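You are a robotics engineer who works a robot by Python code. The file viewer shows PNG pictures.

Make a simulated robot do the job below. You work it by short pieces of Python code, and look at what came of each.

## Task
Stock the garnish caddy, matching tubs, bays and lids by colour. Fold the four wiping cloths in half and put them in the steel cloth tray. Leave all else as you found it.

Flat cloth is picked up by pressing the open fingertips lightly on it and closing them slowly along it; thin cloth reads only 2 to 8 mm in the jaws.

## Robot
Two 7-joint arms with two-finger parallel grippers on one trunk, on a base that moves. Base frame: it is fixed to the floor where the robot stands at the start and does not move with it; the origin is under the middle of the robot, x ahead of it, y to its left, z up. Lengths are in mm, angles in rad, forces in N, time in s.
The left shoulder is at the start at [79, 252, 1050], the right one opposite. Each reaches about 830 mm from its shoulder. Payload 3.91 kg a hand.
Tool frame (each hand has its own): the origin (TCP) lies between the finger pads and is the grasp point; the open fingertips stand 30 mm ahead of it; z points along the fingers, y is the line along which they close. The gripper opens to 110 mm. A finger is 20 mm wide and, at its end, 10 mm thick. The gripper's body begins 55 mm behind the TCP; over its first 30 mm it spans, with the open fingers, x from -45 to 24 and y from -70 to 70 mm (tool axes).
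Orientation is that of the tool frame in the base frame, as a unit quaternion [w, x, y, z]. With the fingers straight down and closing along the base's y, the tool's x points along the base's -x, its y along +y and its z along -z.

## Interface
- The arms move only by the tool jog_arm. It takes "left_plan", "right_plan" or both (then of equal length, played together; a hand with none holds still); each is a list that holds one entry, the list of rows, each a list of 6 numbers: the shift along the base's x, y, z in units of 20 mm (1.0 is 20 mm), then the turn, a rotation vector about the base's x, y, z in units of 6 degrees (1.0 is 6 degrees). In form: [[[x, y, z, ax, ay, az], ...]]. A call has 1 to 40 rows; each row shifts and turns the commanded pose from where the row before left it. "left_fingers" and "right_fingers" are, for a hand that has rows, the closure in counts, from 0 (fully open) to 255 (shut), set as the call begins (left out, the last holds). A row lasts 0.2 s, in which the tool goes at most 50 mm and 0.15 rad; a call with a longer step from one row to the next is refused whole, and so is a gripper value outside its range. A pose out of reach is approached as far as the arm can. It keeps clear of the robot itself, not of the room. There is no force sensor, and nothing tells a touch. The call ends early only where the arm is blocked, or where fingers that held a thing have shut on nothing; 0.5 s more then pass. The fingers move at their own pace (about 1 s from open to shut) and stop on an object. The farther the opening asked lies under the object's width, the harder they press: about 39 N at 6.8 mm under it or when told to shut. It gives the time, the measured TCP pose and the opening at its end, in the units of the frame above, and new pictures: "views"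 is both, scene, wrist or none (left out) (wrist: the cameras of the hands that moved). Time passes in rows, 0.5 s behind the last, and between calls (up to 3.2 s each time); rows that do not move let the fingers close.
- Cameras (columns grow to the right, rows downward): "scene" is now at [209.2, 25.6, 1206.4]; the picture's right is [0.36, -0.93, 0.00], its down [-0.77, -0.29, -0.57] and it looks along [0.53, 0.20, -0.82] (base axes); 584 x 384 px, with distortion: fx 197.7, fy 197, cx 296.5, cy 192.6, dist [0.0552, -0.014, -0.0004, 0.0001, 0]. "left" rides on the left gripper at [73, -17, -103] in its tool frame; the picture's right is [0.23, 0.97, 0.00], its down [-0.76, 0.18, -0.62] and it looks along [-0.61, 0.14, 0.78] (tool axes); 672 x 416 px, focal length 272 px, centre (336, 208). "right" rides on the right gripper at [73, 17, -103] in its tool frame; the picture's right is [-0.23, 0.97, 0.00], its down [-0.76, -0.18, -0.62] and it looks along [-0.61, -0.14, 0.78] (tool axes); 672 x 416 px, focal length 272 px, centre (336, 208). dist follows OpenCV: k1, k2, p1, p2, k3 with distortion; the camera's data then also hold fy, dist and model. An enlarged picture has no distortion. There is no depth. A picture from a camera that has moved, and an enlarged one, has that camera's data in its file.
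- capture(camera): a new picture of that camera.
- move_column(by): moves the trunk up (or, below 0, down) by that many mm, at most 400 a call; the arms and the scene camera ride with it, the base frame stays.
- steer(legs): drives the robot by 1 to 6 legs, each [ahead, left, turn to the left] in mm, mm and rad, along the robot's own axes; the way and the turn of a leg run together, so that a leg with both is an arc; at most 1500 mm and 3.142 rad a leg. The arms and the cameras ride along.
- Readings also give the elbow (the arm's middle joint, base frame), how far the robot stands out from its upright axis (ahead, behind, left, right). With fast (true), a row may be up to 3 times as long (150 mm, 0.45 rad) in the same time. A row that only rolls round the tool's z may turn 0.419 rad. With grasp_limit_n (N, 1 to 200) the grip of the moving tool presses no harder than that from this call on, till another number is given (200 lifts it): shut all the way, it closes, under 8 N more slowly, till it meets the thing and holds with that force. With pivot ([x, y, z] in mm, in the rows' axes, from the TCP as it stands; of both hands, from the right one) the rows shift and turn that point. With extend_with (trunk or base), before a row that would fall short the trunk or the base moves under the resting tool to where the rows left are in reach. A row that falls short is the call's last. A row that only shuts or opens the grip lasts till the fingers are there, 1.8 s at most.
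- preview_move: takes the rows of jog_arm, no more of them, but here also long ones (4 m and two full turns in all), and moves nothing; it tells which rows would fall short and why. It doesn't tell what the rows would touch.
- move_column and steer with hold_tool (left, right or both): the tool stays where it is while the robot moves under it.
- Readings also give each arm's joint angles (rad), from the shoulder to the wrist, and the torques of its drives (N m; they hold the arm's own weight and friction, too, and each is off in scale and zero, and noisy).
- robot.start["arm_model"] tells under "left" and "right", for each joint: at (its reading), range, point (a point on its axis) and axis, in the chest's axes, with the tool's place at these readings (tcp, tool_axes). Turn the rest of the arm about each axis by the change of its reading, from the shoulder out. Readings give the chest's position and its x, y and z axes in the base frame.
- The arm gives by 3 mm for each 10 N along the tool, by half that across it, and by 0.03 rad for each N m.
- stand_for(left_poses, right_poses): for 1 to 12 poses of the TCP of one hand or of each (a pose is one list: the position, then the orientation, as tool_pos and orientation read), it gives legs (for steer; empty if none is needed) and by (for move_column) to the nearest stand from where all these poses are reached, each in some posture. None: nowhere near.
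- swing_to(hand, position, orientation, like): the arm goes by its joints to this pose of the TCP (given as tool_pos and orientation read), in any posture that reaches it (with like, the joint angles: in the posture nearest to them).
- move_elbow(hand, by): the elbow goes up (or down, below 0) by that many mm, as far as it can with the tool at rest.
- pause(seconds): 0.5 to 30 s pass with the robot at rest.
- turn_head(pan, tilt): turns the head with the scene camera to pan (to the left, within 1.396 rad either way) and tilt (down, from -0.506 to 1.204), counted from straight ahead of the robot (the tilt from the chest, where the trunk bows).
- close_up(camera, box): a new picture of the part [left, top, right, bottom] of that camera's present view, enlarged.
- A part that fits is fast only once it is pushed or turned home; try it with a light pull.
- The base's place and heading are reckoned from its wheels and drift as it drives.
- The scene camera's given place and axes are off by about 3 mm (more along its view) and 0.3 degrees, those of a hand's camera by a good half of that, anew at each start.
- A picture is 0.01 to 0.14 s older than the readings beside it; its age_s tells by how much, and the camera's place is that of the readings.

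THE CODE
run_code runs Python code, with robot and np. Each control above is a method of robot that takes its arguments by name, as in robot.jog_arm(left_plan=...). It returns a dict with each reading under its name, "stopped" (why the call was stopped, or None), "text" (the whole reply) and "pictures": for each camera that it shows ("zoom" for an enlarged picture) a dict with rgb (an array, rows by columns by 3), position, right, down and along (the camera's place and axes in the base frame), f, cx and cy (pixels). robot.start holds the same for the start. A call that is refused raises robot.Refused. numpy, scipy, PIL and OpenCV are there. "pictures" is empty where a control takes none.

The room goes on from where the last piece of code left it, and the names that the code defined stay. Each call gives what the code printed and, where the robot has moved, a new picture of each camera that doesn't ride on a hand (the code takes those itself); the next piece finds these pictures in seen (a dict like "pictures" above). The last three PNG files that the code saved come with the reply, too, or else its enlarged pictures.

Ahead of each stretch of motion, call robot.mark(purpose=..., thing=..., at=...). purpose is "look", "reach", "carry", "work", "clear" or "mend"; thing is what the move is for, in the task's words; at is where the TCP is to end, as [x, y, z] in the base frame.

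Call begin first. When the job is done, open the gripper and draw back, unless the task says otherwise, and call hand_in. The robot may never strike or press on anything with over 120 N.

Request:
begin()

```text
The code runs in /workdir/runs/start0.
clock: 0.0
left_tool_pos: [500.2, 351.7, 1024.4]
left_orientation: [-0.002, -0.001, 1.0, 0.001]
left_finger_gap: 110.2
left_joint angles: [2.7, 1.021, -1.817, 1.719, 1.887, -1.761, 0.695]
left_joint torques: [14.85, -3.63, 7.97, -2.78, -0.02, 0.19, -0.14]
left_elbow: [251.1, 521.2, 1148.1]
right_tool_pos: [572.6, -140.0, 974.2]
right_orientation: [0.002, -0.002, 1.0, -0.003]
right_finger_gap: 110.2
right_joint angles: [2.361, 0.475, -1.552, 1.454, 1.742, -1.712, 0.99]
right_joint torques: [18.99, -0.7, 7.8, -0.99, -0.01, 0.12, -0.03]
right_elbow: [381.2, -376.9, 1117.0]
trunk travel left (down, up): [-312.0, 202.0]
robot x, y, heading: [-1.4, 1.7, -0.002]
stands out: [620.0, 310.0, 590.0, 450.0]
chest position: [62.0, 0.0, 1061.1]
chest axes: [[0.839, 0.0, -0.5441], [0.0, 1.0, 0.0], [0.5441, 0.0, 0.839]]
head pan, tilt: [0.365, 0.963]
at 0 s; pictures: scene
```

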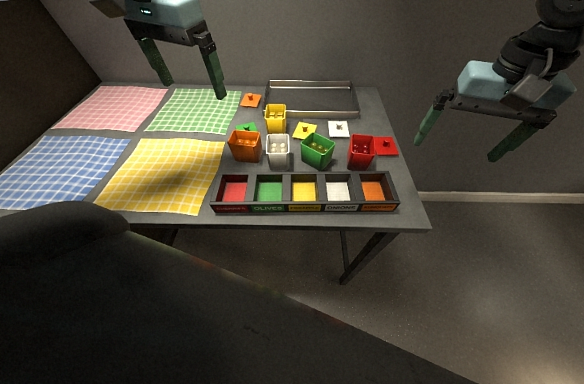

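```python
import json
print(robot.start.keys())
for k,v in robot.start.items():
    if k not in('pictures','text'): print(k, v)
p=robot.start['pictures']['scene']
print({k:v for k,v in p.items() if k!='rgb'})
from PIL import Image
r=robot.close_up(camera='scene',box=[200,70,410,220])
print(r['text'])
z=r['pictures']['zoom']; print({k:v for k,v in z.items() if k!='rgb'}, z['rgb'].shape)
```

```text
dict_keys(['stopped', 'text', 'clock', 'left_tool_pos', 'left_orientation', 'left_finger_gap', 'left_joint angles', 'left_joint torques', 'left_elbow', 'right_tool_pos', 'right_orientation', 'right_finger_gap', 'right_joint angles', 'right_joint torques', 'right_elbow', 'trunk travel left (down, up)', 'robot x, y, heading', 'stands out', 'chest position', 'chest axes', 'head pan, tilt', 'pictures', 'arm_model'])
stopped None
clock 0.0
left_tool_pos [500.2, 351.7, 1024.4]
left_orientation [-0.002, -0.001, 1.0, 0.001]
left_finger_gap 110.2
left_joint angles [2.7, 1.021, -1.817, 1.719, 1.887, -1.761, 0.695]
left_joint torques [14.85, -3.63, 7.97, -2.78, -0.02, 0.19, -0.14]
left_elbow [251.1, 521.2, 1148.1]
right_tool_pos [572.6, -140.0, 974.2]
right_orientation [0.002, -0.002, 1.0, -0.003]
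right_finger_gap 110.2
right_joint angles [2.361, 0.475, -1.552, 1.454, 1.742, -1.712, 0.99]
right_joint torques [18.99, -0.7, 7.8, -0.99, -0.01, 0.12, -0.03]
right_elbow [381.2, -376.9, 1117.0]
trunk travel left (down, up) [-312.0, 202.0]
robot x, y, heading [-1.4, 1.7, -0.002]
stands out [620.0, 310.0, 590.0, 450.0]
chest position [62.0, 0.0, 1061.1]
chest axes [[0.839, 0.0, -0.5441], [0.0, 1.0, 0.0], [0.5441, 0.0, 0.839]]
head pan, tilt [0.365, 0.963]
arm_model {'left': {'at': [2.7002, 1.02189, -1.81636, 1.71985, 1.88653, -1.76104, 0.69412], 'range': [[-1.15192, 2.96706], [-0.40143, 2.56563], [-2.56563, 2.56563], [0.03491, 2.51327], [-2.86234, 2.86234], [-2.00713, 2.00713], [-3.00197, 3.00197]], 'point': [[20.0, 182.0, 0.0], [20.0, 252.0, 0.0], [42.3, 337.2, 47.1], [111.4, 520.7, 176.3], [173.0, 482.1, 248.9], [284.6, 351.1, 367.4], [314.4, 351.3, 321.2]], 'axis': [[0.0, -1.0, 0.0], [-0.9041, 0.0, 0.4272], [-0.2229, -0.8531, -0.4718], [0.7884, 0.1268, -0.6019], [-0.5339, 0.6271, -0.5671], [-0.5353, -0.7699, -0.3474], [-0.5418, -0.0026, 0.8405]], 'slides': [False, False, False, False, False, False, False], 'tcp': [387.5, 351.6, 207.7], 'tool_axes': [[-0.8405, -0.002, -0.5418], [-0.0031, 1.0, 0.0011], [0.5418, 0.0026, -0.8405]]}, 'right': {'at': [2.36108, 0.47403, -1.55212, 1.45403, 1.74149, -1.71147, 0.9889], 'range': [[-1.15192, 2.96706], [-0.40143, 2.56563], [-2.56563, 2.56563], [0.03491, 2.51327], [-2.86234, 2.86234], [-2.00713, 2.00713], [-3.00197, 3.00197]], 'point': [[20.0, -182.0, 0.0], [20.0, -252.0, 0.0], [82.5, -297.6, 63.1], [237.6, -377.2, 220.5], [292.4, -312.3, 278.3], [371.6, -138.9, 363.7], [401.7, -139.2, 317.7]], 'axis': [[0.0, -1.0, 0.0], [0.7105, 0.0, -0.7037], [0.6261, -0.4565, 0.6321], [-0.7164, -0.0165, 0.6975], [0.3788, 0.8303, 0.4087], [0.6991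, -0.5462, 0.4615], [0.5473, -0.0066, -0.8369]], 'slides': [False, False, False, False, False, False, False], 'tcp': [475.6, -140.1, 204.7], 'tool_axes': [[-0.8369, -0.0041, -0.5473], [0.0002, 1.0, -0.0078], [0.5473, -0.0066, -0.8369]]}}
{'position': array([ 209.2,   25.6, 1206.4]), 'right': array([ 0.3568, -0.9342,  0.    ]), 'down': array([-0.7671, -0.293 , -0.5707]), 'along': array([ 0.5331,  0.2036, -0.8212]), 'f': 197.7, 'cx': 296.5, 'cy': 192.6, 'fy': 197.0, 'dist': array([ 0.0552, -0.014 , -0.0004,  0.0001,  0.    ]), 'model': 'radial', 'age_s': 0.115}
2.60 times; it has an f, cx and cy of its own
{'position': array([ 209.2,   25.6, 1206.4]), 'right': array([ 0.3568, -0.9342,  0.    ]), 'down': array([-0.7671, -0.293 , -0.5707]), 'along': array([ 0.5331,  0.2036, -0.8212]), 'f': 513.8, 'cx': 270.7, 'cy': 313.5, 'age_s': 0.115} (385, 584, 3)
at 0 s; pictures: 002_zoom.png
```

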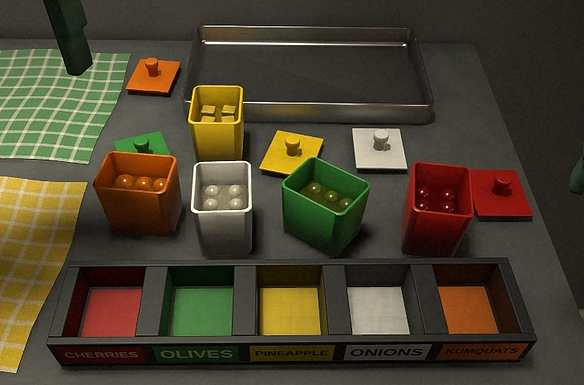

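```python
import os
print(os.getcwd(), os.listdir('.'))
pics={}
def cap(cam,name=None):
    r=robot.capture(camera=cam); p=r['pictures'][cam]
    if name: pics[name]=p
    return p
def zoom(cam,box,name=None):
    r=robot.close_up(camera=cam,box=box); p=r['pictures']['zoom']
    if name: pics[name]=p
    return p
def save(p,fn,scale=1):
    im=Image.fromarray(p['rgb'] if isinstance(p,dict) else p)
    if scale!=1: im=im.resize((int(im.width*scale),int(im.height*scale)),Image.LANCZOS)
    im.save(fn)
pics['s0']=robot.start['pictures']['scene']; pics['z0']=z
L=cap('left','L0'); R=cap('right','R0')
for p in (L,R): print({k:v for k,v in p.items() if k!='rgb'})
save(L,'L0.png',1.5); save(R,'R0.png',1.5); save(pics['s0'],'s0.png',2)
```

```text
/workdir/runs/start0 ['now.json', '.link', '.new', '.mark', '.shown', 'printed.txt', 'pics']
{'position': array([ 427.1,  334.7, 1128.3]), 'right': array([-0.2281,  0.9737,  0.0036]), 'down': array([0.7634, 0.1764, 0.6214]), 'along': array([ 0.6043,  0.1445, -0.7835]), 'f': 272.5, 'cx': 336.0, 'cy': 208.0, 'age_s': 0.129}
{'position': array([ 500. , -122.6, 1076.3]), 'right': array([ 0.2244,  0.9745, -0.0052]), 'down': array([ 0.7599, -0.1716,  0.6269]), 'along': array([ 0.61  , -0.1446, -0.779 ]), 'f': 272.5, 'cx': 336.0, 'cy': 208.0, 'age_s': 0.129}
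at 0 s; pictures: L0.png, R0.png, s0.png
```

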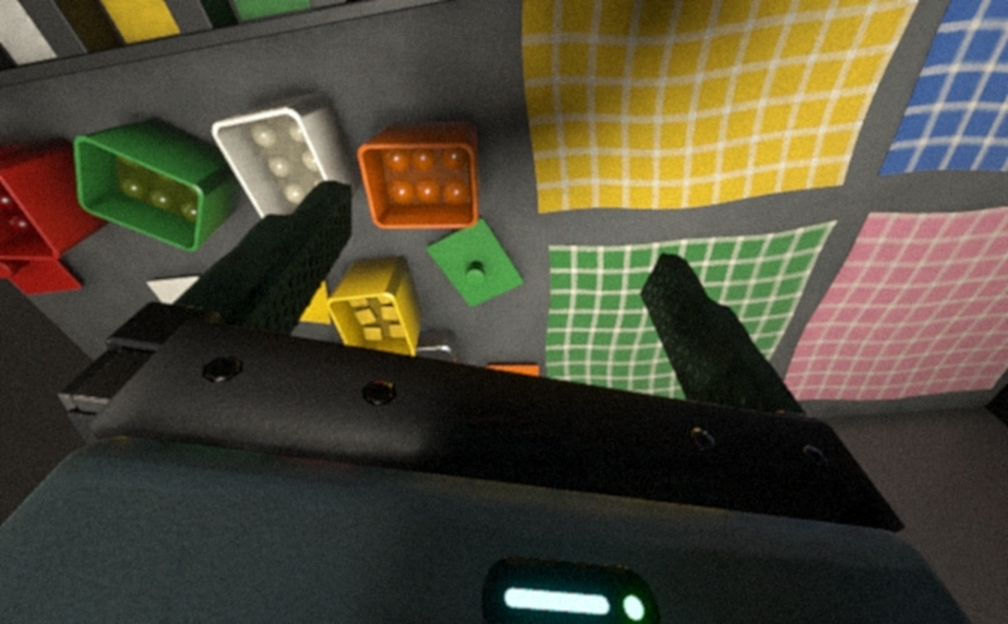

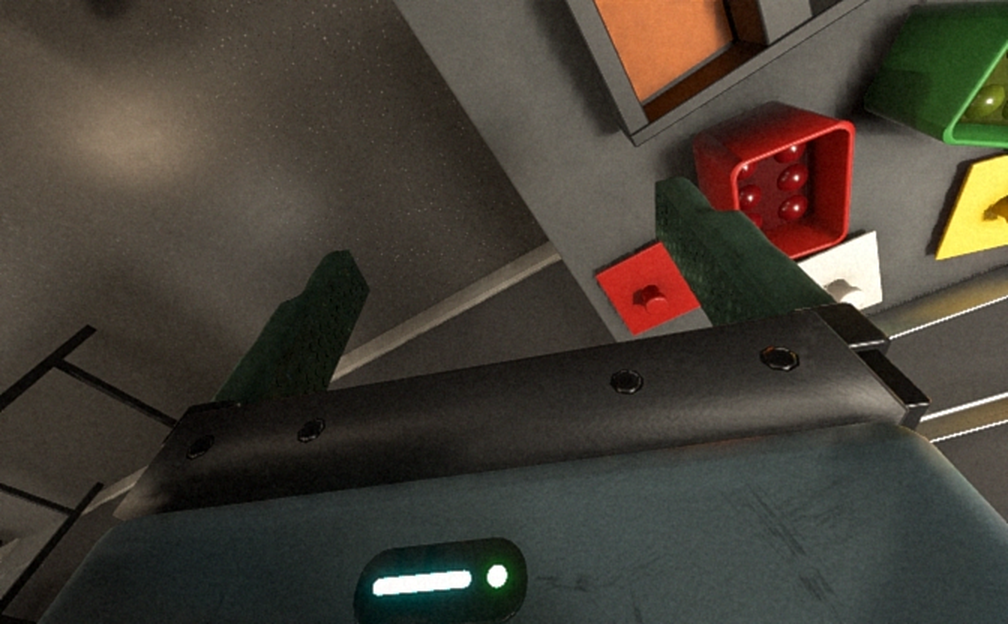

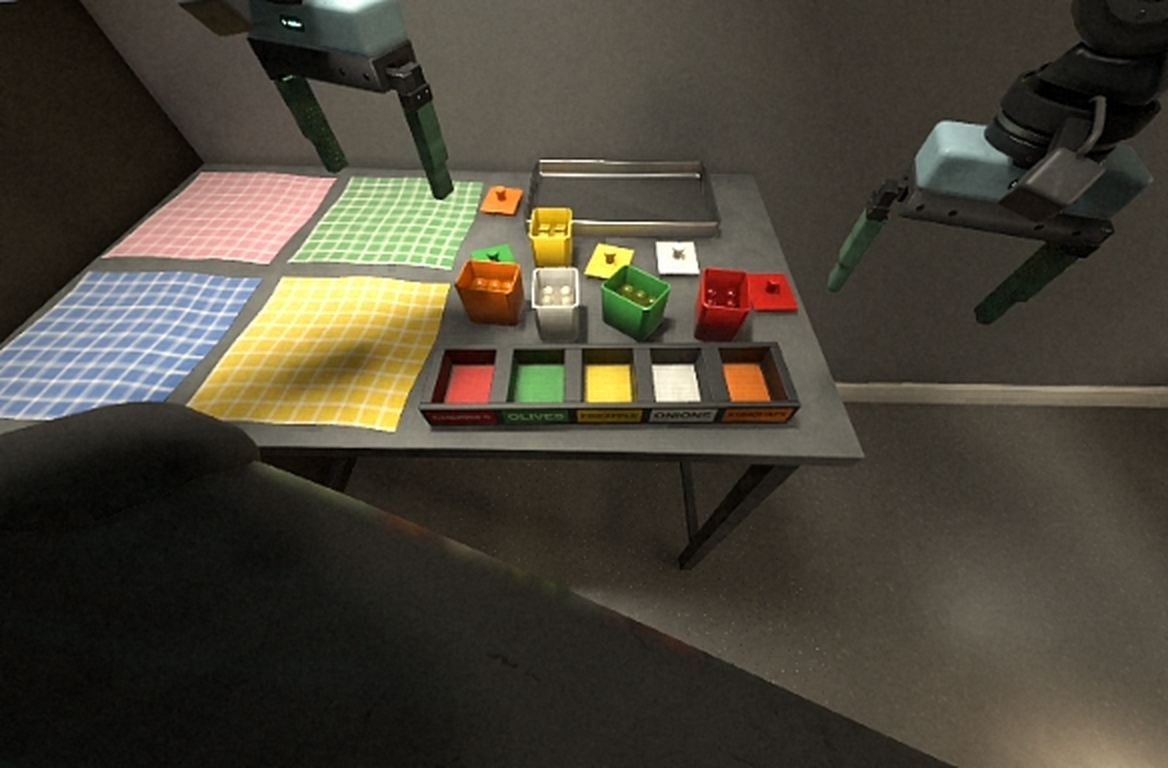

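```python
import cv2
from scipy.spatial.transform import Rotation as Rot
from scipy.optimize import least_squares
def ray(p,u,v):
    if 'dist' in p and p.get('dist') is not None:
        K=np.array([[p['f'],0,p['cx']],[0,p.get('fy',p['f']),p['cy']],[0,0,1.]])
        x,y=cv2.undistortPointsIter(np.array([[[u,v]]],float),K,np.array(p['dist'],float),None,None,(3,100,1e-10))[0,0]
    else:
        x=(u-p['cx'])/p['f']; y=(v-p['cy'])/p.get('fy',p['f'])
    d=np.array(p['along'])+x*np.array(p['right'])+y*np.array(p['down'])
    return np.array(p['position'],float), d/np.linalg.norm(d)
def proj(p,X):
    X=np.atleast_2d(np.array(X,float))-np.array(p['position'])
    zc=X@np.array(p['along']); x=X@np.array(p['right'])/zc; y=X@np.array(p['down'])/zc
    if 'dist' in p and p.get('dist') is not None:
        k1,k2,p1,p2,k3=p['dist']; r2=x*x+y*y; f=1+k1*r2+k2*r2**2+k3*r2**3
        x,y=x*f+2*p1*x*y+p2*(r2+2*x*x), y*f+p1*(r2+2*y*y)+2*p2*x*y
    return np.stack([p['cx']+p['f']*x,p['cy']+p.get('fy',p['f'])*y],-1)
def plane(p,u,v,z):
    o,d=ray(p,u,v); return o+d*(z-o[2])/d[2]
def tri(obs):
    A=np.zeros((3,3)); b=np.zeros(3); rs=[]
    for p,u,v in obs:
        o,d=ray(p,u,v); M=np.eye(3)-np.outer(d,d); A+=M; b+=M@o; rs.append((o,M))
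    X=np.linalg.solve(A,b)
    return X.round(1),[round(float(np.linalg.norm(M@(X-o))),1) for o,M in rs]
np.set_printoptions(suppress=True,precision=2,linewidth=150)
a=zoom('scene',[220,95,320,175],'zA'); b=zoom('scene',[295,105,405,180],'zB'); c=zoom('left',[20,30,360,250],'zL')
for n in ('zA','zB','zL'): print(n,pics[n]['rgb'].shape,pics[n]['f'],pics[n]['cx'],pics[n]['cy']); save(pics[n],n+'.png',2)
```

```text
zA (385, 584, 3) 961.7 419.3 470.0
zB (385, 584, 3) 1021.7 19.6 449.3
zL (416, 672, 3) 515.3 612.1 336.6
at 0 s; pictures: zA.png, zB.png, zL.png
```

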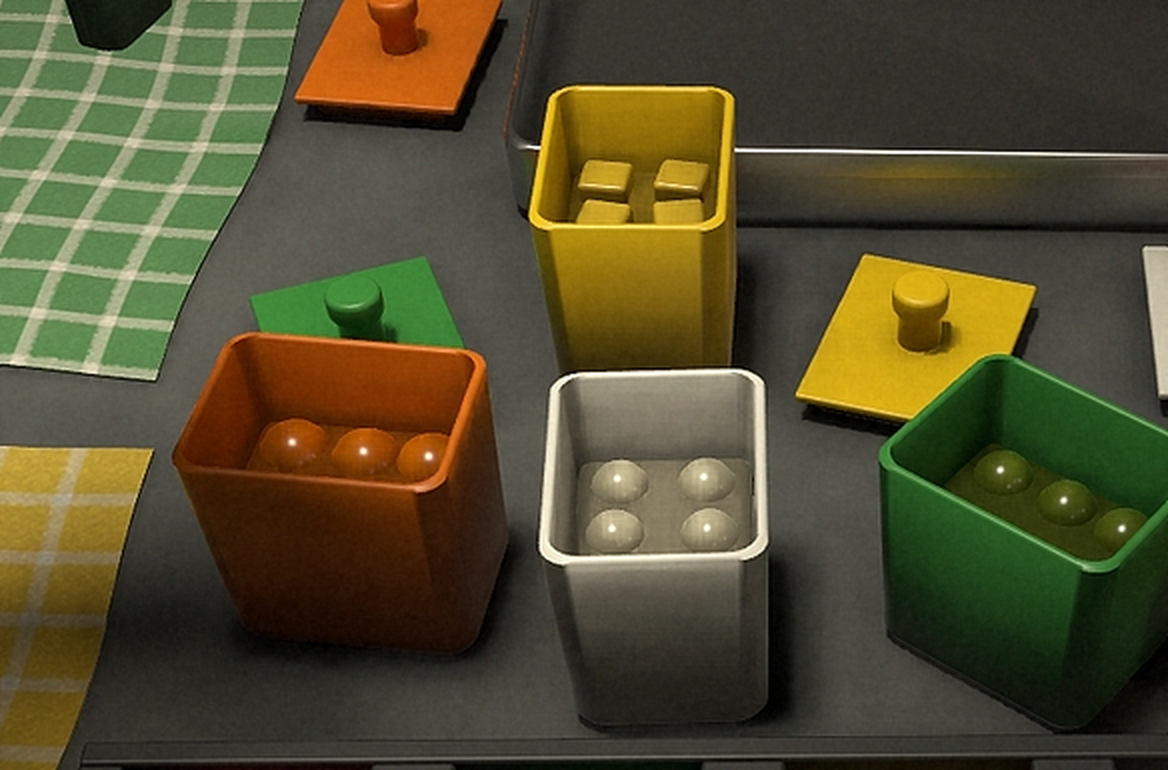

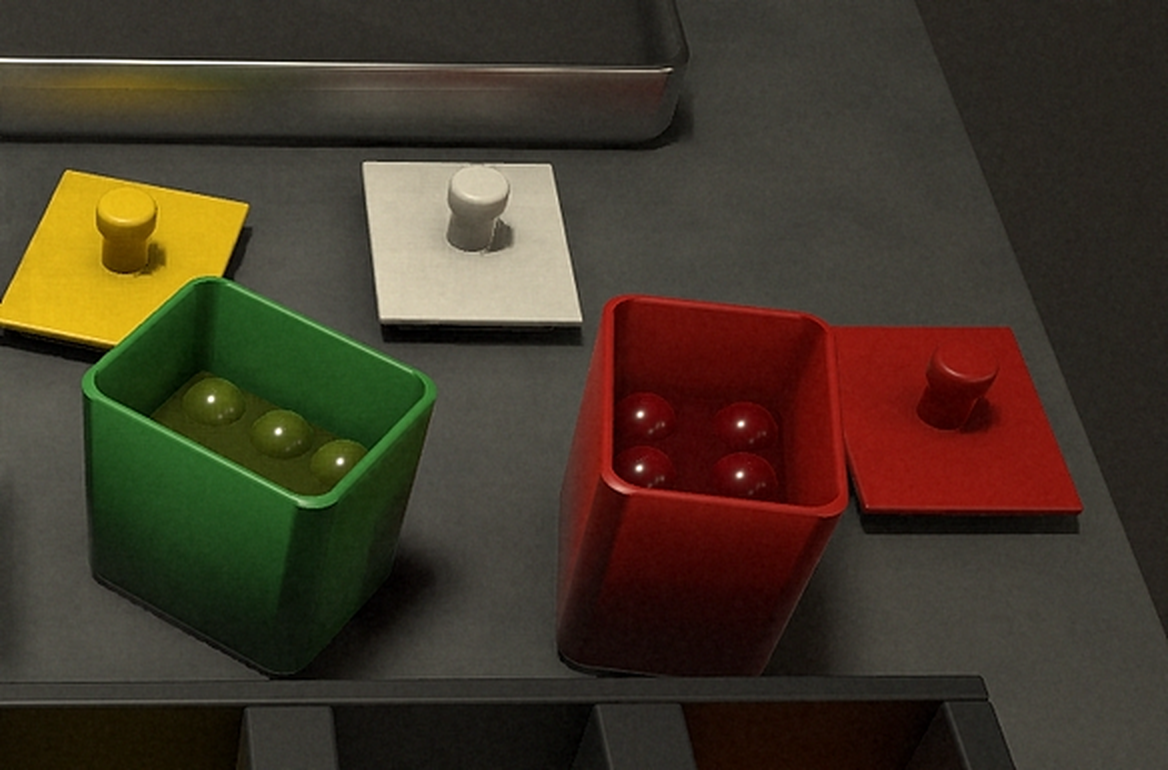

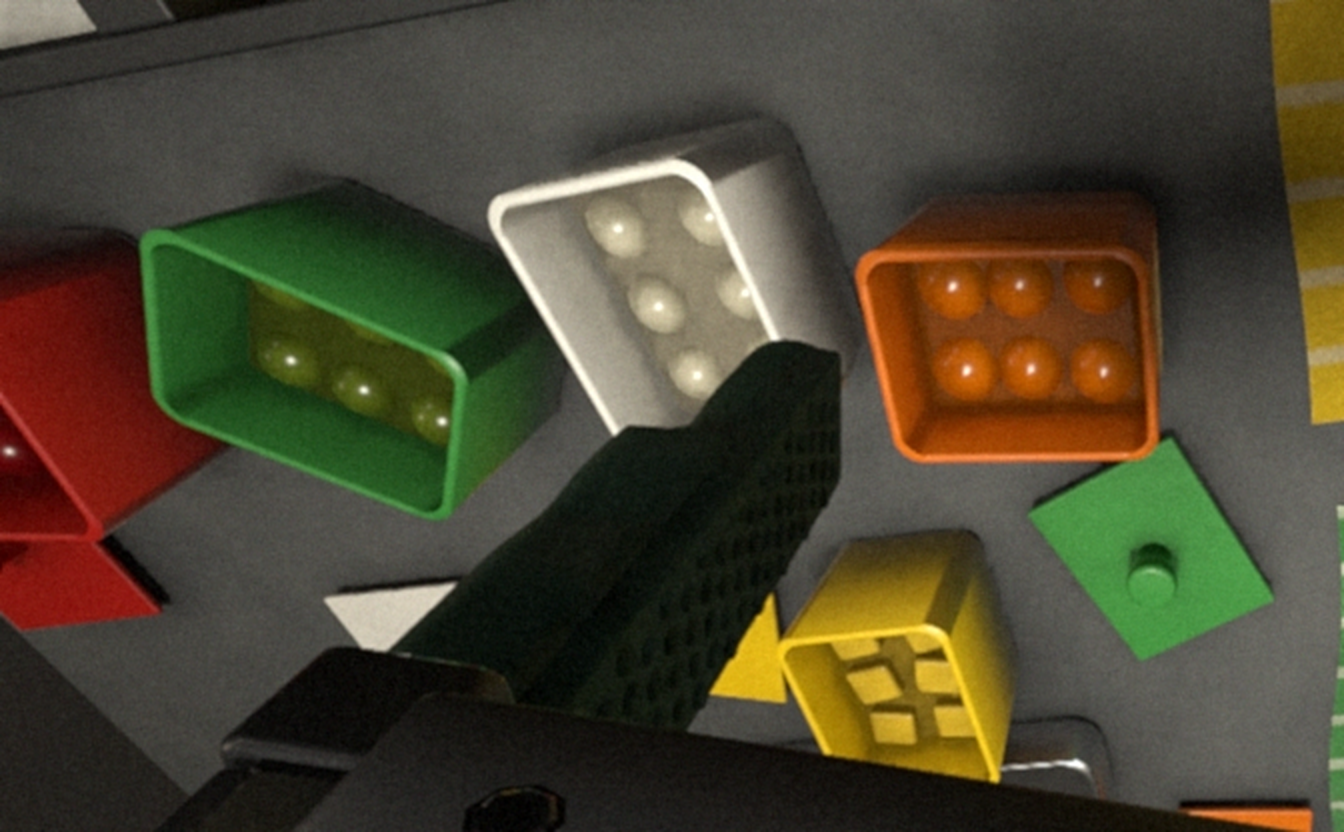

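```python
zoom('scene',[205,160,310,225],'zC'); zoom('scene',[300,160,405,225],'zD'); zoom('right',[372,0,672,230],'zR')
for n in ('zC','zD','zR'): print(n,pics[n]['rgb'].shape,pics[n]['f'],pics[n]['cx'],pics[n]['cy']); save(pics[n],n+'.png',2)
```

```text
zC (385, 584, 3) 1110.5 508.3 193.1
zD (385, 584, 3) 1116.4 -19.7 193.1
zR (416, 672, 3) 492.9 64.3 376.2
at 0 s; pictures: zC.png, zD.png, zR.png
```

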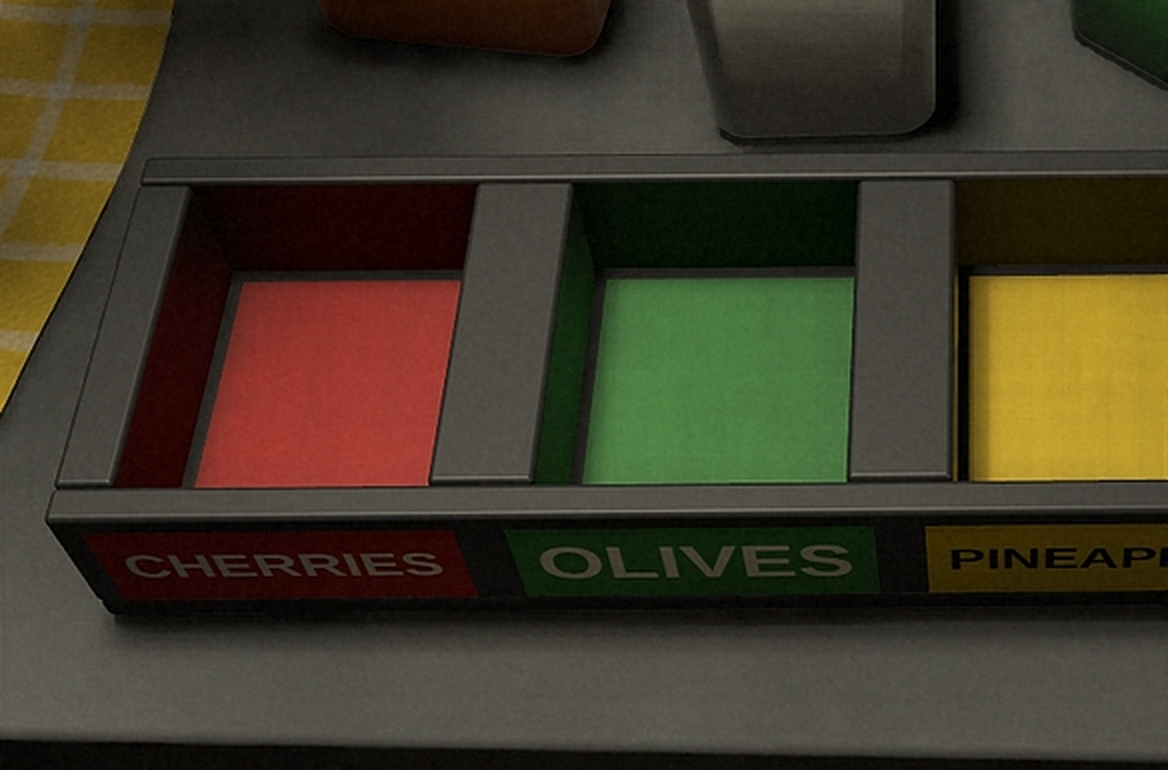

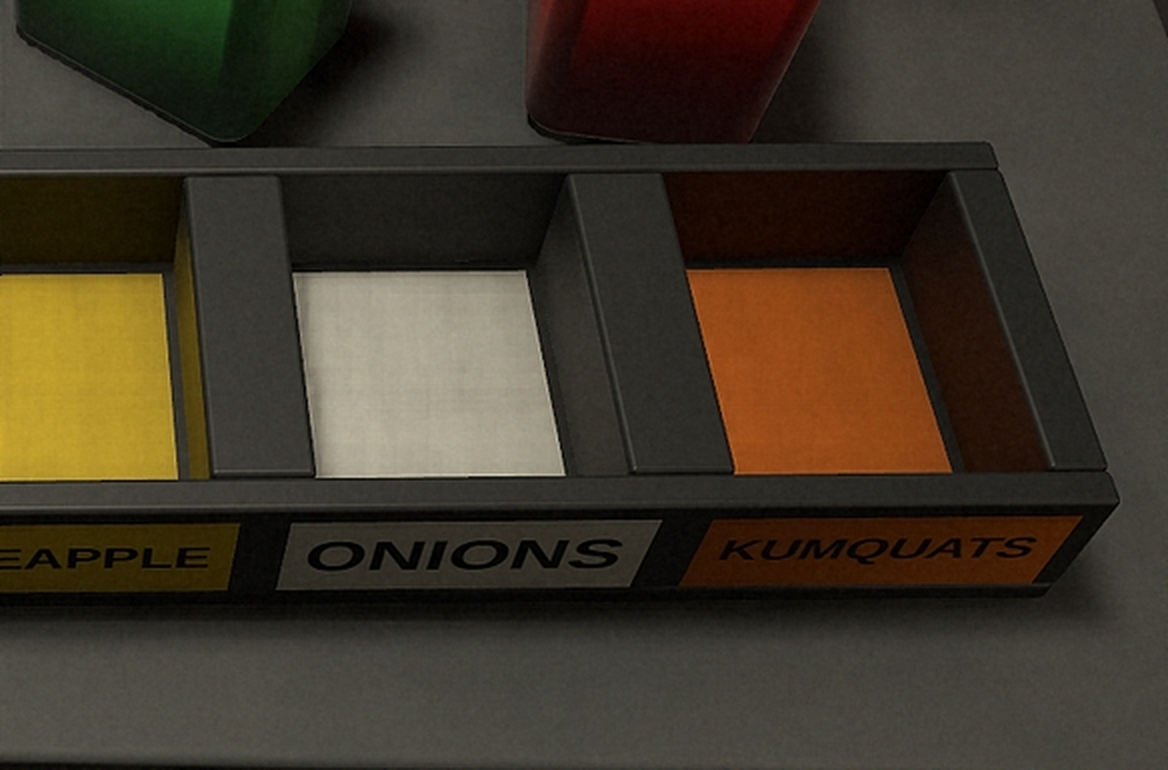

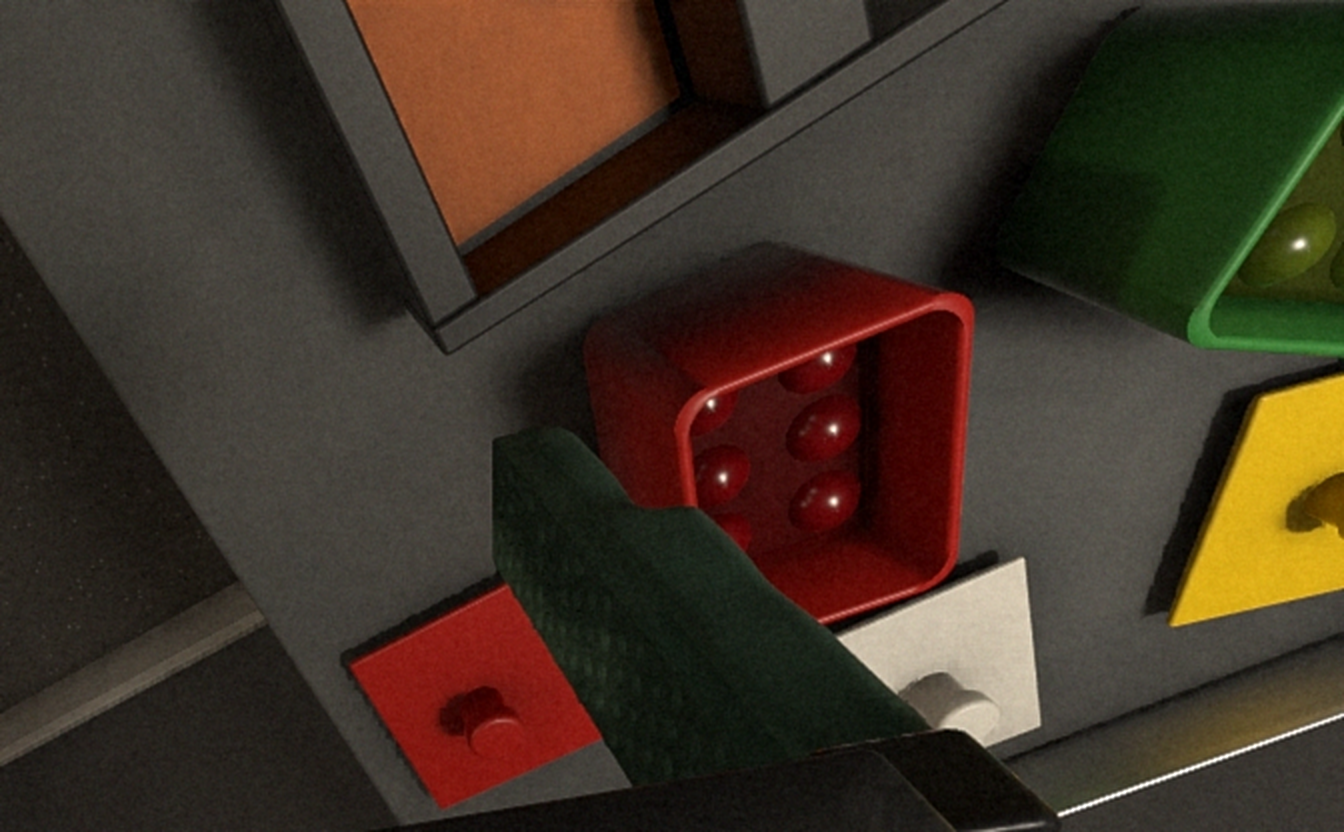

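```python
def T(*obs,s=2):
    return tri([(pics[n],u/s,v/s) for n,u,v in obs])
def PL(n,u,v,z,s=2): return plane(pics[n],u/s,v/s,z).round(1)
print('red lid nr',T(('zB',1082,511),('zR',350,663)))
print('red lid fr',T(('zB',1009,328),('zR',443,808)))
print('white nl',T(('zB',380,320),('zR',1023,559)))
print('white fl',T(('zB',363,162),('zR',1041,724)))
print('white nr',T(('zB',582,321),('zL',326,598)))
print('yel fr',T(('zA',1036,286),('zR',1171,626)))
print('yel fl',T(('zA',864,255),('zL',785,702)))
print('grn 1',T(('zA',250,297),('zL',1272,598)))
print('grn 2',T(('zA',426,258),('zL',1143,660)))
print('ycloth',T(('zA',153,449),('zL',1312,424)))
print('gcloth',T(('zA',157,380),('zL',1338,506)))
print('knob g',T(('zA',353,294),('zL',1151,583)))
print('knob w',T(('zB',478,183),('zR',968,715)))
print('knob r',T(('zB',965,360),('zR',495,735)))
print('caddy corner',T(('zD',988,144),('zR',447,352)))
print('bay corner',T(('zD',949,173),('zR',476,292)))
print('bay corner2',T(('zD',663,174),('zR',768,108)))
print('bay floor',T(('zD',889,268),('zR',459,248)))
print('orange rim nl',T(('zA',178,466),('zL',1140,255)))
print('orange rim nr',T(('zA',434,486),('zL',863,262)))
print('orange rim fr',T(('zA',481,355),('zL',908,457)))
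print('orange rim fl',T(('zA',236,337),('zL',1152,455)))
print('green rim ',T(('zB',86,385),('zL',458,364)))
print('green rim ',T(('zB',316,502),('zL',148,236)))
print('green rim ',T(('zB',433,388),('zL',163,410),('zR',1197,338)))
print('green rim ',T(('zB',207,280),('zL',443,513)))
print('red rim nl',T(('zB',607,483),('zR',963,301)))
print('red rim nr',T(('zB',840,508),('zR',685,409)))
print('red rim fl',T(('zB',614,300),('zR',946,578)))
```

```text
red lid nr (array([686.6, -94.6, 811.5]), [0.6, 0.6])
red lid fr (array([754.6, -67.9, 813.4]), [0.8, 0.8])
white nl (array([694.7, 104. , 810.8]), [0.1, 0.1])
white fl (array([762.1, 128.4, 812.9]), [0.5, 0.5])
white nr (array([725.1,  49.7, 800.2]), [2.6, 2.6])
yel fr (array([729.8, 155.4, 812.3]), [0.8, 0.8])
yel fl (array([739.2, 219.9, 799.9]), [2.2, 2.2])
grn 1 (array([642.6, 403.3, 801.4]), [3.1, 3.1])
grn 2 (array([686.4, 361. , 797.6]), [3.0, 3.0])
ycloth (array([573. , 399.3, 794.5]), [3.0, 3.0])
gcloth (array([603.2, 417.9, 792.8]), [3.5, 3.5])
knob g (array([634. , 355.3, 820.7]), [3.5, 3.5])
knob w (array([735.9,  88.5, 832. ]), [1.7, 1.7])
knob r (array([710.7, -54.2, 831.1]), [0.2, 0.2])
caddy corner (array([585. , -68. , 840.8]), [0.0, 0.0])
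bay corner (array([573.4, -61.3, 840.9]), [0.2, 0.2])
bay corner2 (array([551.1,  -4.2, 841.2]), [0.1, 0.1])
bay floor (array([570.8, -58.4, 811.1]), [0.9, 0.9])
orange rim nl (array([511.5, 331.1, 859.2]), [3.5, 3.5])
orange rim nr (array([528.8, 263.4, 859.4]), [3.0, 3.0])
orange rim fr (array([582. , 276.7, 858. ]), [2.9, 2.9])
orange rim fl (array([565.1, 345. , 858. ]), [2.6, 2.6])
green rim  (array([581.3, 157.2, 858.9]), [3.1, 3.1])
green rim  (array([561.6,  91.3, 860.6]), [2.3, 2.3])
green rim  (array([610. ,  77.2, 861.7]), [3.0, 2.1, 1.6])
green rim  (array([632.6, 141.8, 857.4]), [2.9, 2.9])
red rim nl (array([589.3,  27.1, 865.9]), [0.5, 0.5])
red rim nr (array([598.7, -25.2, 867.6]), [0.3, 0.3])
red rim fl (array([654.6,  39.5, 867.2]), [0.2, 0.2])
at 0 s; pictures: none, as the robot has not moved
```

```python
zoom('scene',[0,70,250,230],'zE'); zoom('scene',[230,65,390,135],'zF'); zoom('left',[330,0,672,290],'zG')
for n in ('zE','zF','zG'): print(n,pics[n]['rgb'].shape,pics[n]['f'],pics[n]['cx'],pics[n]['cy']); save(pics[n],n+'.png',2)
```

```text
zE (385, 584, 3) 482.5 691.4 293.8
zF (385, 584, 3) 731.1 243.4 529.4
zG (416, 672, 3) 390.9 190.0 298.4
at 0 s; pictures: zE.png, zF.png, zG.png
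```

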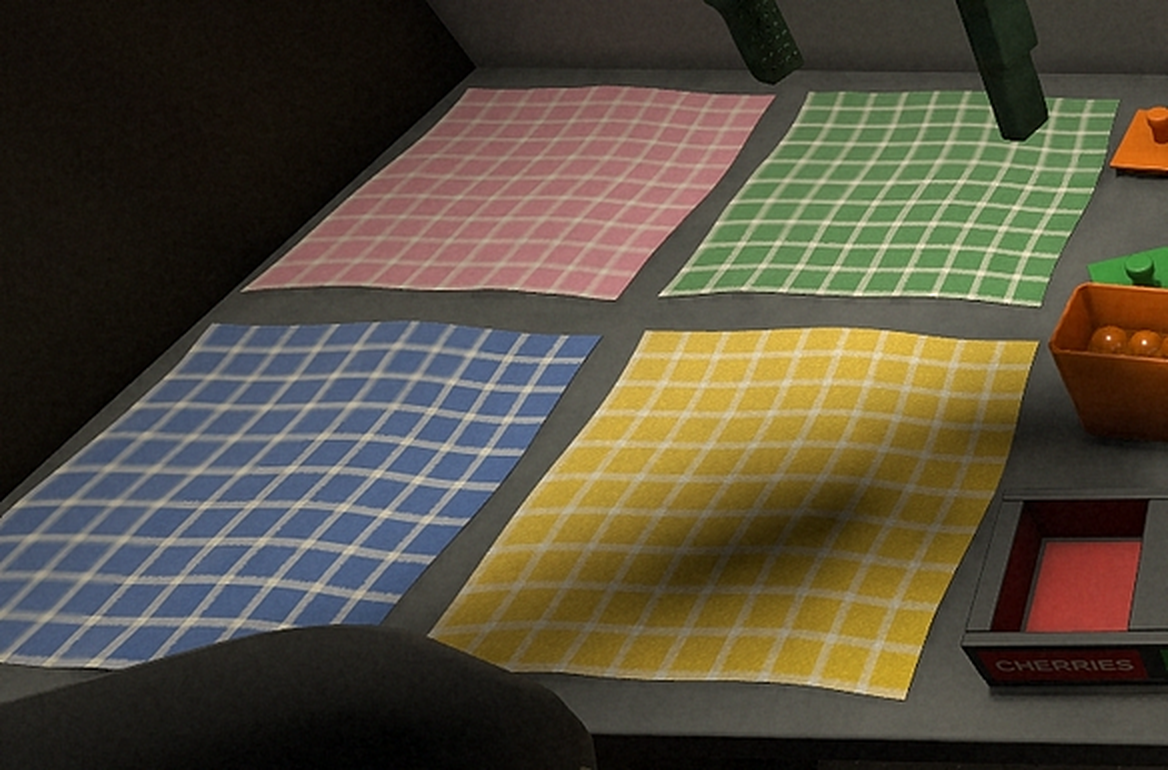

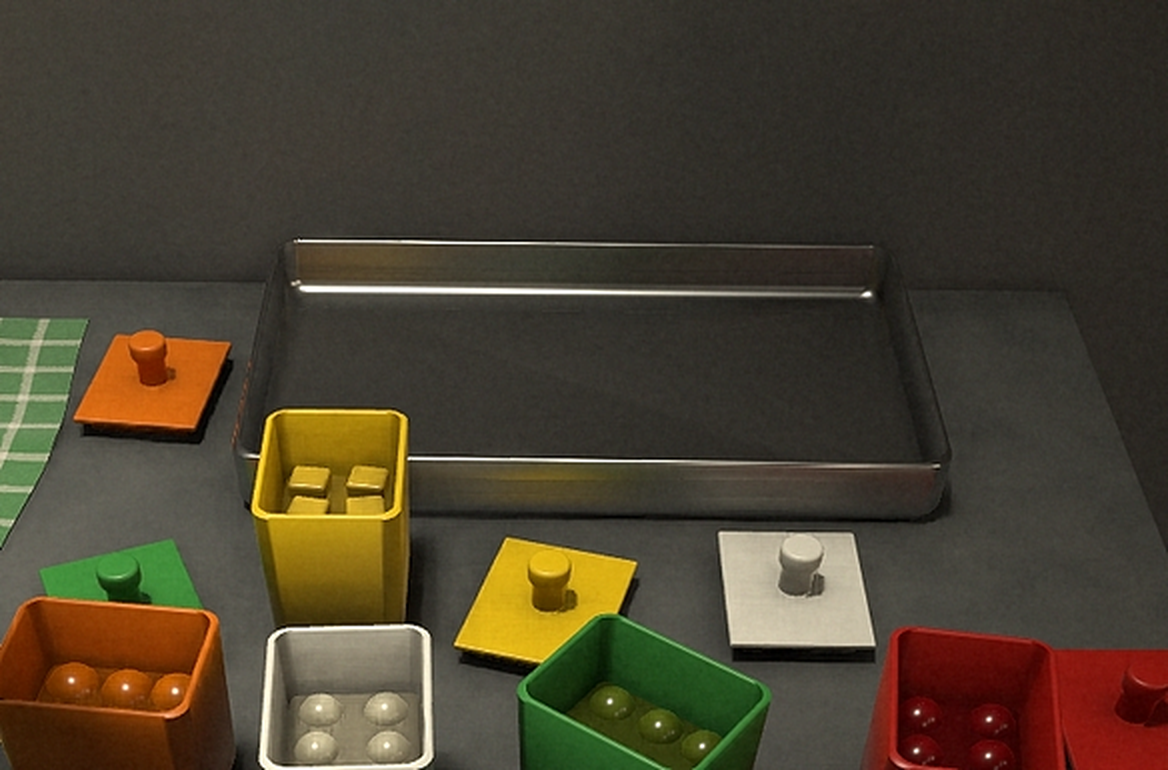

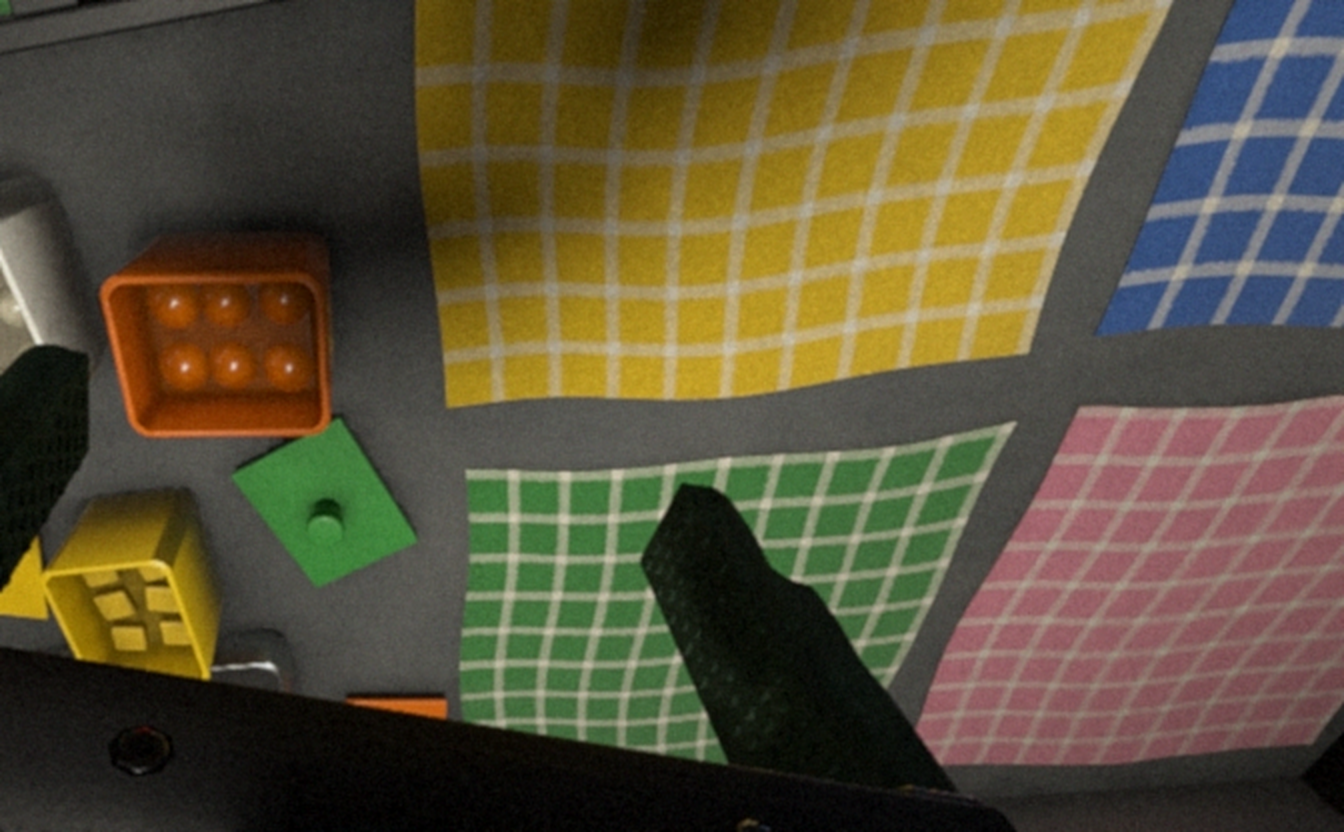

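```python
camof={'s0':'S','z0':'S','zA':'S','zB':'S','zC':'S','zD':'S','zE':'S','zF':'S','L0':'L','zL':'L','zG':'L','R0':'R','zR':'R'}
obs0=[ # group, views
('lid',('zB',1082,511),('zR',350,663)),('lid',('zB',1009,328),('zR',443,808)),('lid',('zB',380,320),('zR',1023,559)),('lid',('zB',363,162),('zR',1041,724)),
('lid',('zB',582,321),('zL',326,598)),('lid',('zA',1036,286),('zR',1171,626)),('lid',('zA',864,255),('zL',785,702)),('lid',('zA',250,297),('zL',1272,598)),('lid',('zA',426,258),('zL',1143,660)),
('lid',('zF',76,421),('zG',446,701)),('lid',('zF',201,428),('zG',348,701)),
('cloth',('zA',153,449),('zL',1312,424)),('cloth',('zA',157,380),('zG',467,470)),('cloth',('zE',646,331),('zG',1029,352)),('cloth',('zE',659,296),('zG',1016,422)),
('cloth',('zE',601,336),('zG',1097,335)),('cloth',('zE',616,299),('zG',1079,406)),('cloth',('zE',468,88),('zG',1312,743)),
('knob',('zA',353,294),('zL',1151,583)),('knob',('zB',478,183),('zR',968,715)),('knob',('zB',965,360),('zR',495,735)),
('cad',('zD',988,144),('zR',447,352)),('cad',('zD',949,173),('zR',476,292)),('cad',('zD',663,174),('zR',768,108)),('floor',('zD',889,268),('zR',459,248)),
('rim',('zA',178,466),('zL',1140,255)),('rim',('zA',434,486),('zL',863,262)),('rim',('zA',481,355),('zL',908,457)),('rim',('zA',236,337),('zL',1152,455)),
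('rim',('zB',86,385),('zL',458,364)),('rim',('zB',316,502),('zL',148,236)),('rim',('zB',433,388),('zL',163,410),('zR',1197,338)),('rim',('zB',207,280),('zL',443,513)),
('rim',('zB',607,483),('zR',963,301)),('rim',('zB',840,508),('zR',685,409)),('rim',('zB',614,300),('zR',946,578))]
def adj(p,d):
    q=dict(p); Rm=Rot.from_rotvec(np.radians(d[3:6])).as_matrix()
    q['position']=np.array(p['position'])+d[:3]
    for k in('right','down','along'): q[k]=Rm@np.array(p[k])
    return q
groups=sorted(set(o[0] for o in obs0))
X0=np.array([T(*o[1:])[0] for o in obs0])
def unpack(x):
    return dict(zip('SLR',x[:18].reshape(3,6))),dict(zip(groups,x[18:18+len(groups)])),x[18+len(groups):].reshape(-1,2)
def res(x):
    D,Z,XY=unpack(x); r=[]
    for c,(sp,sr) in dict(S=(3,.25),L=(3,.3),R=(3,.3)).items(): r+=list(D[c][:3]/sp)+list(D[c][3:]/sr)
    for o,xy in zip(obs0,XY):
        for n,u,v in o[1:]:
            r+=list((proj(adj(pics[n],D[camof[n]]),[*xy,Z[o[0]]])[0]*2-[u,v])/(4 if o[0] in('rim','knob') else 2))
    return np.array(r)
x0=np.r_[np.zeros(18),[np.mean([X[2] for X,o in zip(X0,obs0) if o[0]==g]) for g in groups],X0[:,:2].ravel()]
s=least_squares(res,x0,loss='soft_l1'); D,Z,XY=unpack(s.x); print(D,Z,np.sqrt(np.mean(s.fun**2)))
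def PA(n,u,v,z,s=2): return plane(adj(pics[n],D[camof[n]]),u/s,v/s,z).round(1)
e1=PA('zC',146,160,Z['cad']);e2=PA('zD',988,144,Z['cad']);e3=PA('zC',48,515,Z['cad']);e4=PA('zD',1118,500,Z['cad'])
print(e1,e2,e3,e4,np.arctan2(-(e1-e2)[0],(e1-e2)[1]),np.arctan2(-(e3-e4)[0],(e3-e4)[1]))
t1=PA('s0',863,457,800);t2=PA('s0',262,448,800);t3=PA('s0',752,175,800);t4=PA('s0',204,163,800)
print(t1,t2,t3,t4,np.arctan2(-(t2-t1)[0],(t2-t1)[1]),np.arctan2(-(t4-t3)[0],(t4-t3)[1]))
```

```text
{'S': array([-2.22,  0.5 , -0.1 ,  0.08, -0.02,  0.27]), 'L': array([ 1.25, -1.27,  0.63, -0.15, -0.03,  0.  ]), 'R': array([ 0.65,  0.7 , -0.52,  0.07, -0.03, -0.29])} {'cad': np.float64(836.7240707551267), 'cloth': np.float64(797.9365160187045), 'floor': np.float64(806.4408416836618), 'knob': np.float64(825.0900247989175), 'lid': np.float64(805.0711123620192), 'rim': np.float64(862.3218832296369)} 0.4874403734862378
[434.3 318.5 836.7] [587.4 -66.2 836.7] [350.1 284.6 836.7] [ 502.7 -100.4  836.7] 0.3787572646654946 0.3773676554672299
[ 487.2 -179.7  800. ] [260.9 437.2 800. ] [1041.7   22.   800. ] [ 687.4 1014.   800. ] 0.3515924390637516 0.34303671222056864
at 0 s; pictures: none, as the robot has not moved
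```

```python
TH=0.35
def tf(P):
    P=np.array(P,float); c,s_=np.cos(TH),np.sin(TH); Q=P.copy(); Q[...,0]=c*P[...,0]+s_*P[...,1]; Q[...,1]=-s_*P[...,0]+c*P[...,1]; return Q
def bf(P):
    P=np.array(P,float); c,s_=np.cos(TH),np.sin(TH); Q=P.copy(); Q[...,0]=c*P[...,0]-s_*P[...,1]; Q[...,1]=s_*P[...,0]+c*P[...,1]; return Q
zc=798
cl={'yellow':[(906,700),(1038,342),(646,331),(428,637)],'green':[(1041,306),(1120,100),(807,92),(659,296)],'pink':[(616,299),(775,96),(468,88),(241,292)],'blue':[(601,336),(211,324)]}
for k,v in cl.items(): print(k,[tf(PA('zE',u,w,zc))[:2].round() for u,w in v])
print('table',[tf(t)[:2].round() for t in (t1,t2,t3,t4)])
for zt in (825,830,835):print('tray',zt,[tf(PA('zF',u,w,zt))[:2].round() for u,w in [(232,456),(952,464),(885,245),(287,239)]])
print('tray bottom',[tf(PA('zF',u,w,797))[:2].round() for u,w in [(420,514),(920,519)]],[tf(PA('zF',u,w,800))[:2].round() for u,w in [(300,293),(870,298)]])
print('caddy',[tf(e)[:2].round() for e in (e1,e2,e3,e4)])
def topview(p,z,u0,u1,v0,v1,res=1.0):
    us=np.arange(u1,u0,-res); vs=np.arange(v1,v0,-res); U,V=np.meshgrid(us,vs,indexing='ij')
    P=bf(np.stack([U,V,np.full_like(U,z)],-1).reshape(-1,3)); q=proj(p,P).reshape(*U.shape,2).astype(np.float32)-0.5
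    front=((P-np.array(p['position']))@np.array(p['along'])>0).reshape(U.shape); q[~front]=-10
    return cv2.remap(p['rgb'],q[...,0],q[...,1],cv2.INTER_CUBIC)
save(topview(adj(pics['s0'],D['S']),798,330,1050,-400,780),'top.png')
```

```text
yellow [array([418., 186.]), array([671., 179.]), array([677., 430.]), array([449., 435.])]
green [array([705., 185.]), array([956., 178.]), array([964., 432.]), array([711., 437.])]
pink [array([708., 464.]), array([958., 455.]), array([965., 708.]), array([710., 714.])]
blue [array([672., 457.]), array([678., 711.])]
table [array([ 396., -336.]), array([395., 321.]), array([ 986., -337.]), array([993., 717.])]
tray 825 [array([794.,  79.]), array([ 794., -240.]), array([ 986., -237.]), array([987.,  74.])]
tray 830 [array([786.,  78.]), array([ 786., -238.]), array([ 976., -235.]), array([977.,  72.])]
tray 835 [array([779.,  76.]), array([ 778., -235.]), array([ 966., -232.]), array([967.,  70.])]
tray bottom [array([793.,  -4.]), array([ 794., -233.])] [array([982.,  69.]), array([ 982., -234.])]
caddy [array([517., 150.]), array([ 529., -264.]), array([426., 147.]), array([ 438., -267.])]
at 0 s; pictures: top.png
```

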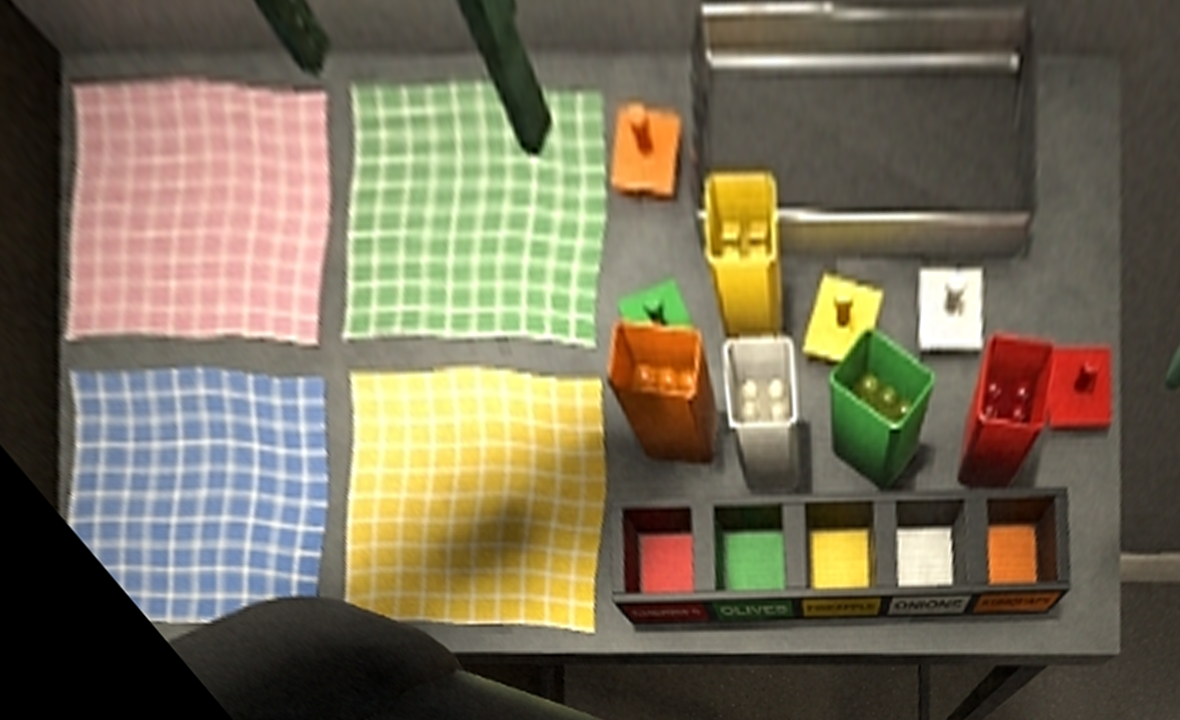

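```python
def Rtool(yaw,pitch=0,roll=0,frame=None):
    # fingers down; yaw relative to table; pitch>0: fingers lean to +u ; roll>0: fingers lean to +v
    th=TH if frame is None else frame
    R0=np.diag([-1.,1,-1])
    return Rot.from_euler('z',th).as_matrix()@Rot.from_euler('y',-pitch).as_matrix()@Rot.from_euler('x',roll).as_matrix()@Rot.from_euler('z',yaw).as_matrix()@R0
def quat(Rm):
    q=Rot.from_matrix(Rm).as_quat(); return [float(q[3]),float(q[0]),float(q[1]),float(q[2])]
def q2R(q): return Rot.from_quat([q[1],q[2],q[3],q[0]]).as_matrix()
def pose(u,v,z,*a,**k): return [float(x) for x in bf([u,v,z])]+quat(Rtool(*a,**k))
def sf(l=None,r=None):
    kw={}
    if l: kw['left_poses']=l
    if r: kw['right_poses']=r
    try:
        o=robot.stand_for(**kw); print(o['text'])
    except robot.Refused as e: print('refused',e)
h=np.pi/2
sf(l=[pose(885,135,835,0),pose(478,110,900,0)])
sf(r=[pose(720,-170,835,0),pose(478,-220,900,0)])
sf(l=[pose(835,410,830,-h)],r=[pose(835,210,830,h)])
sf(l=[pose(835,660,830,h)],r=[pose(835,490,830,h)])
sf(l=[pose(940,310,830,0)])
for u,v in [(685,565),(692,530),(335,490),(700,545)]: print(tf(PA('s0',u,v,0)))
for u,v in [(790,465),(750,465),(355,458),(330,458)]: print([tf(PA('s0',u,v,z)) for z in (750,400)])
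zoom('scene',[130,215,440,300],'zH'); 
im=np.clip((pics['zH']['rgb']/255.)**0.55*300,0,255).astype(np.uint8); save(im,'zH.png',2)
```

```text
legs: [[75.0, 300.0, 0.0], [0.0, 0.0, -0.524]]
by: 0.0
legs: [[225.0, 75.0, 0.0]]
by: 0.0
legs: [[150.0, 450.0, 0.0], [0.0, 0.0, 0.262]]
by: 0.0
legs: [[150.0, 450.0, 0.0], [0.0, 0.0, 0.524]]
by: 0.0
legs: [[225.0, 150.0, 0.0]]
by: 0.0
[ 433.73 -297.35    0.  ]
[ 528.56 -329.2     0.  ]
[633.29 758.22   0.  ]
[ 487.61 -346.61   -0.  ]
[array([ 406.72, -281.53,  750.  ]), array([ 562.65, -461.83,  400.  ])]
[array([ 405.39, -233.57,  750.  ]), array([ 560.33, -377.2 ,  400.  ])]
[array([406.27, 250.05, 750.  ]), array([561.89, 477.48, 400.  ])]
[array([405.98, 279.86, 750.  ]), array([561.38, 530.04, 400.  ])]
at 0 s; pictures: scene, zH.png
```

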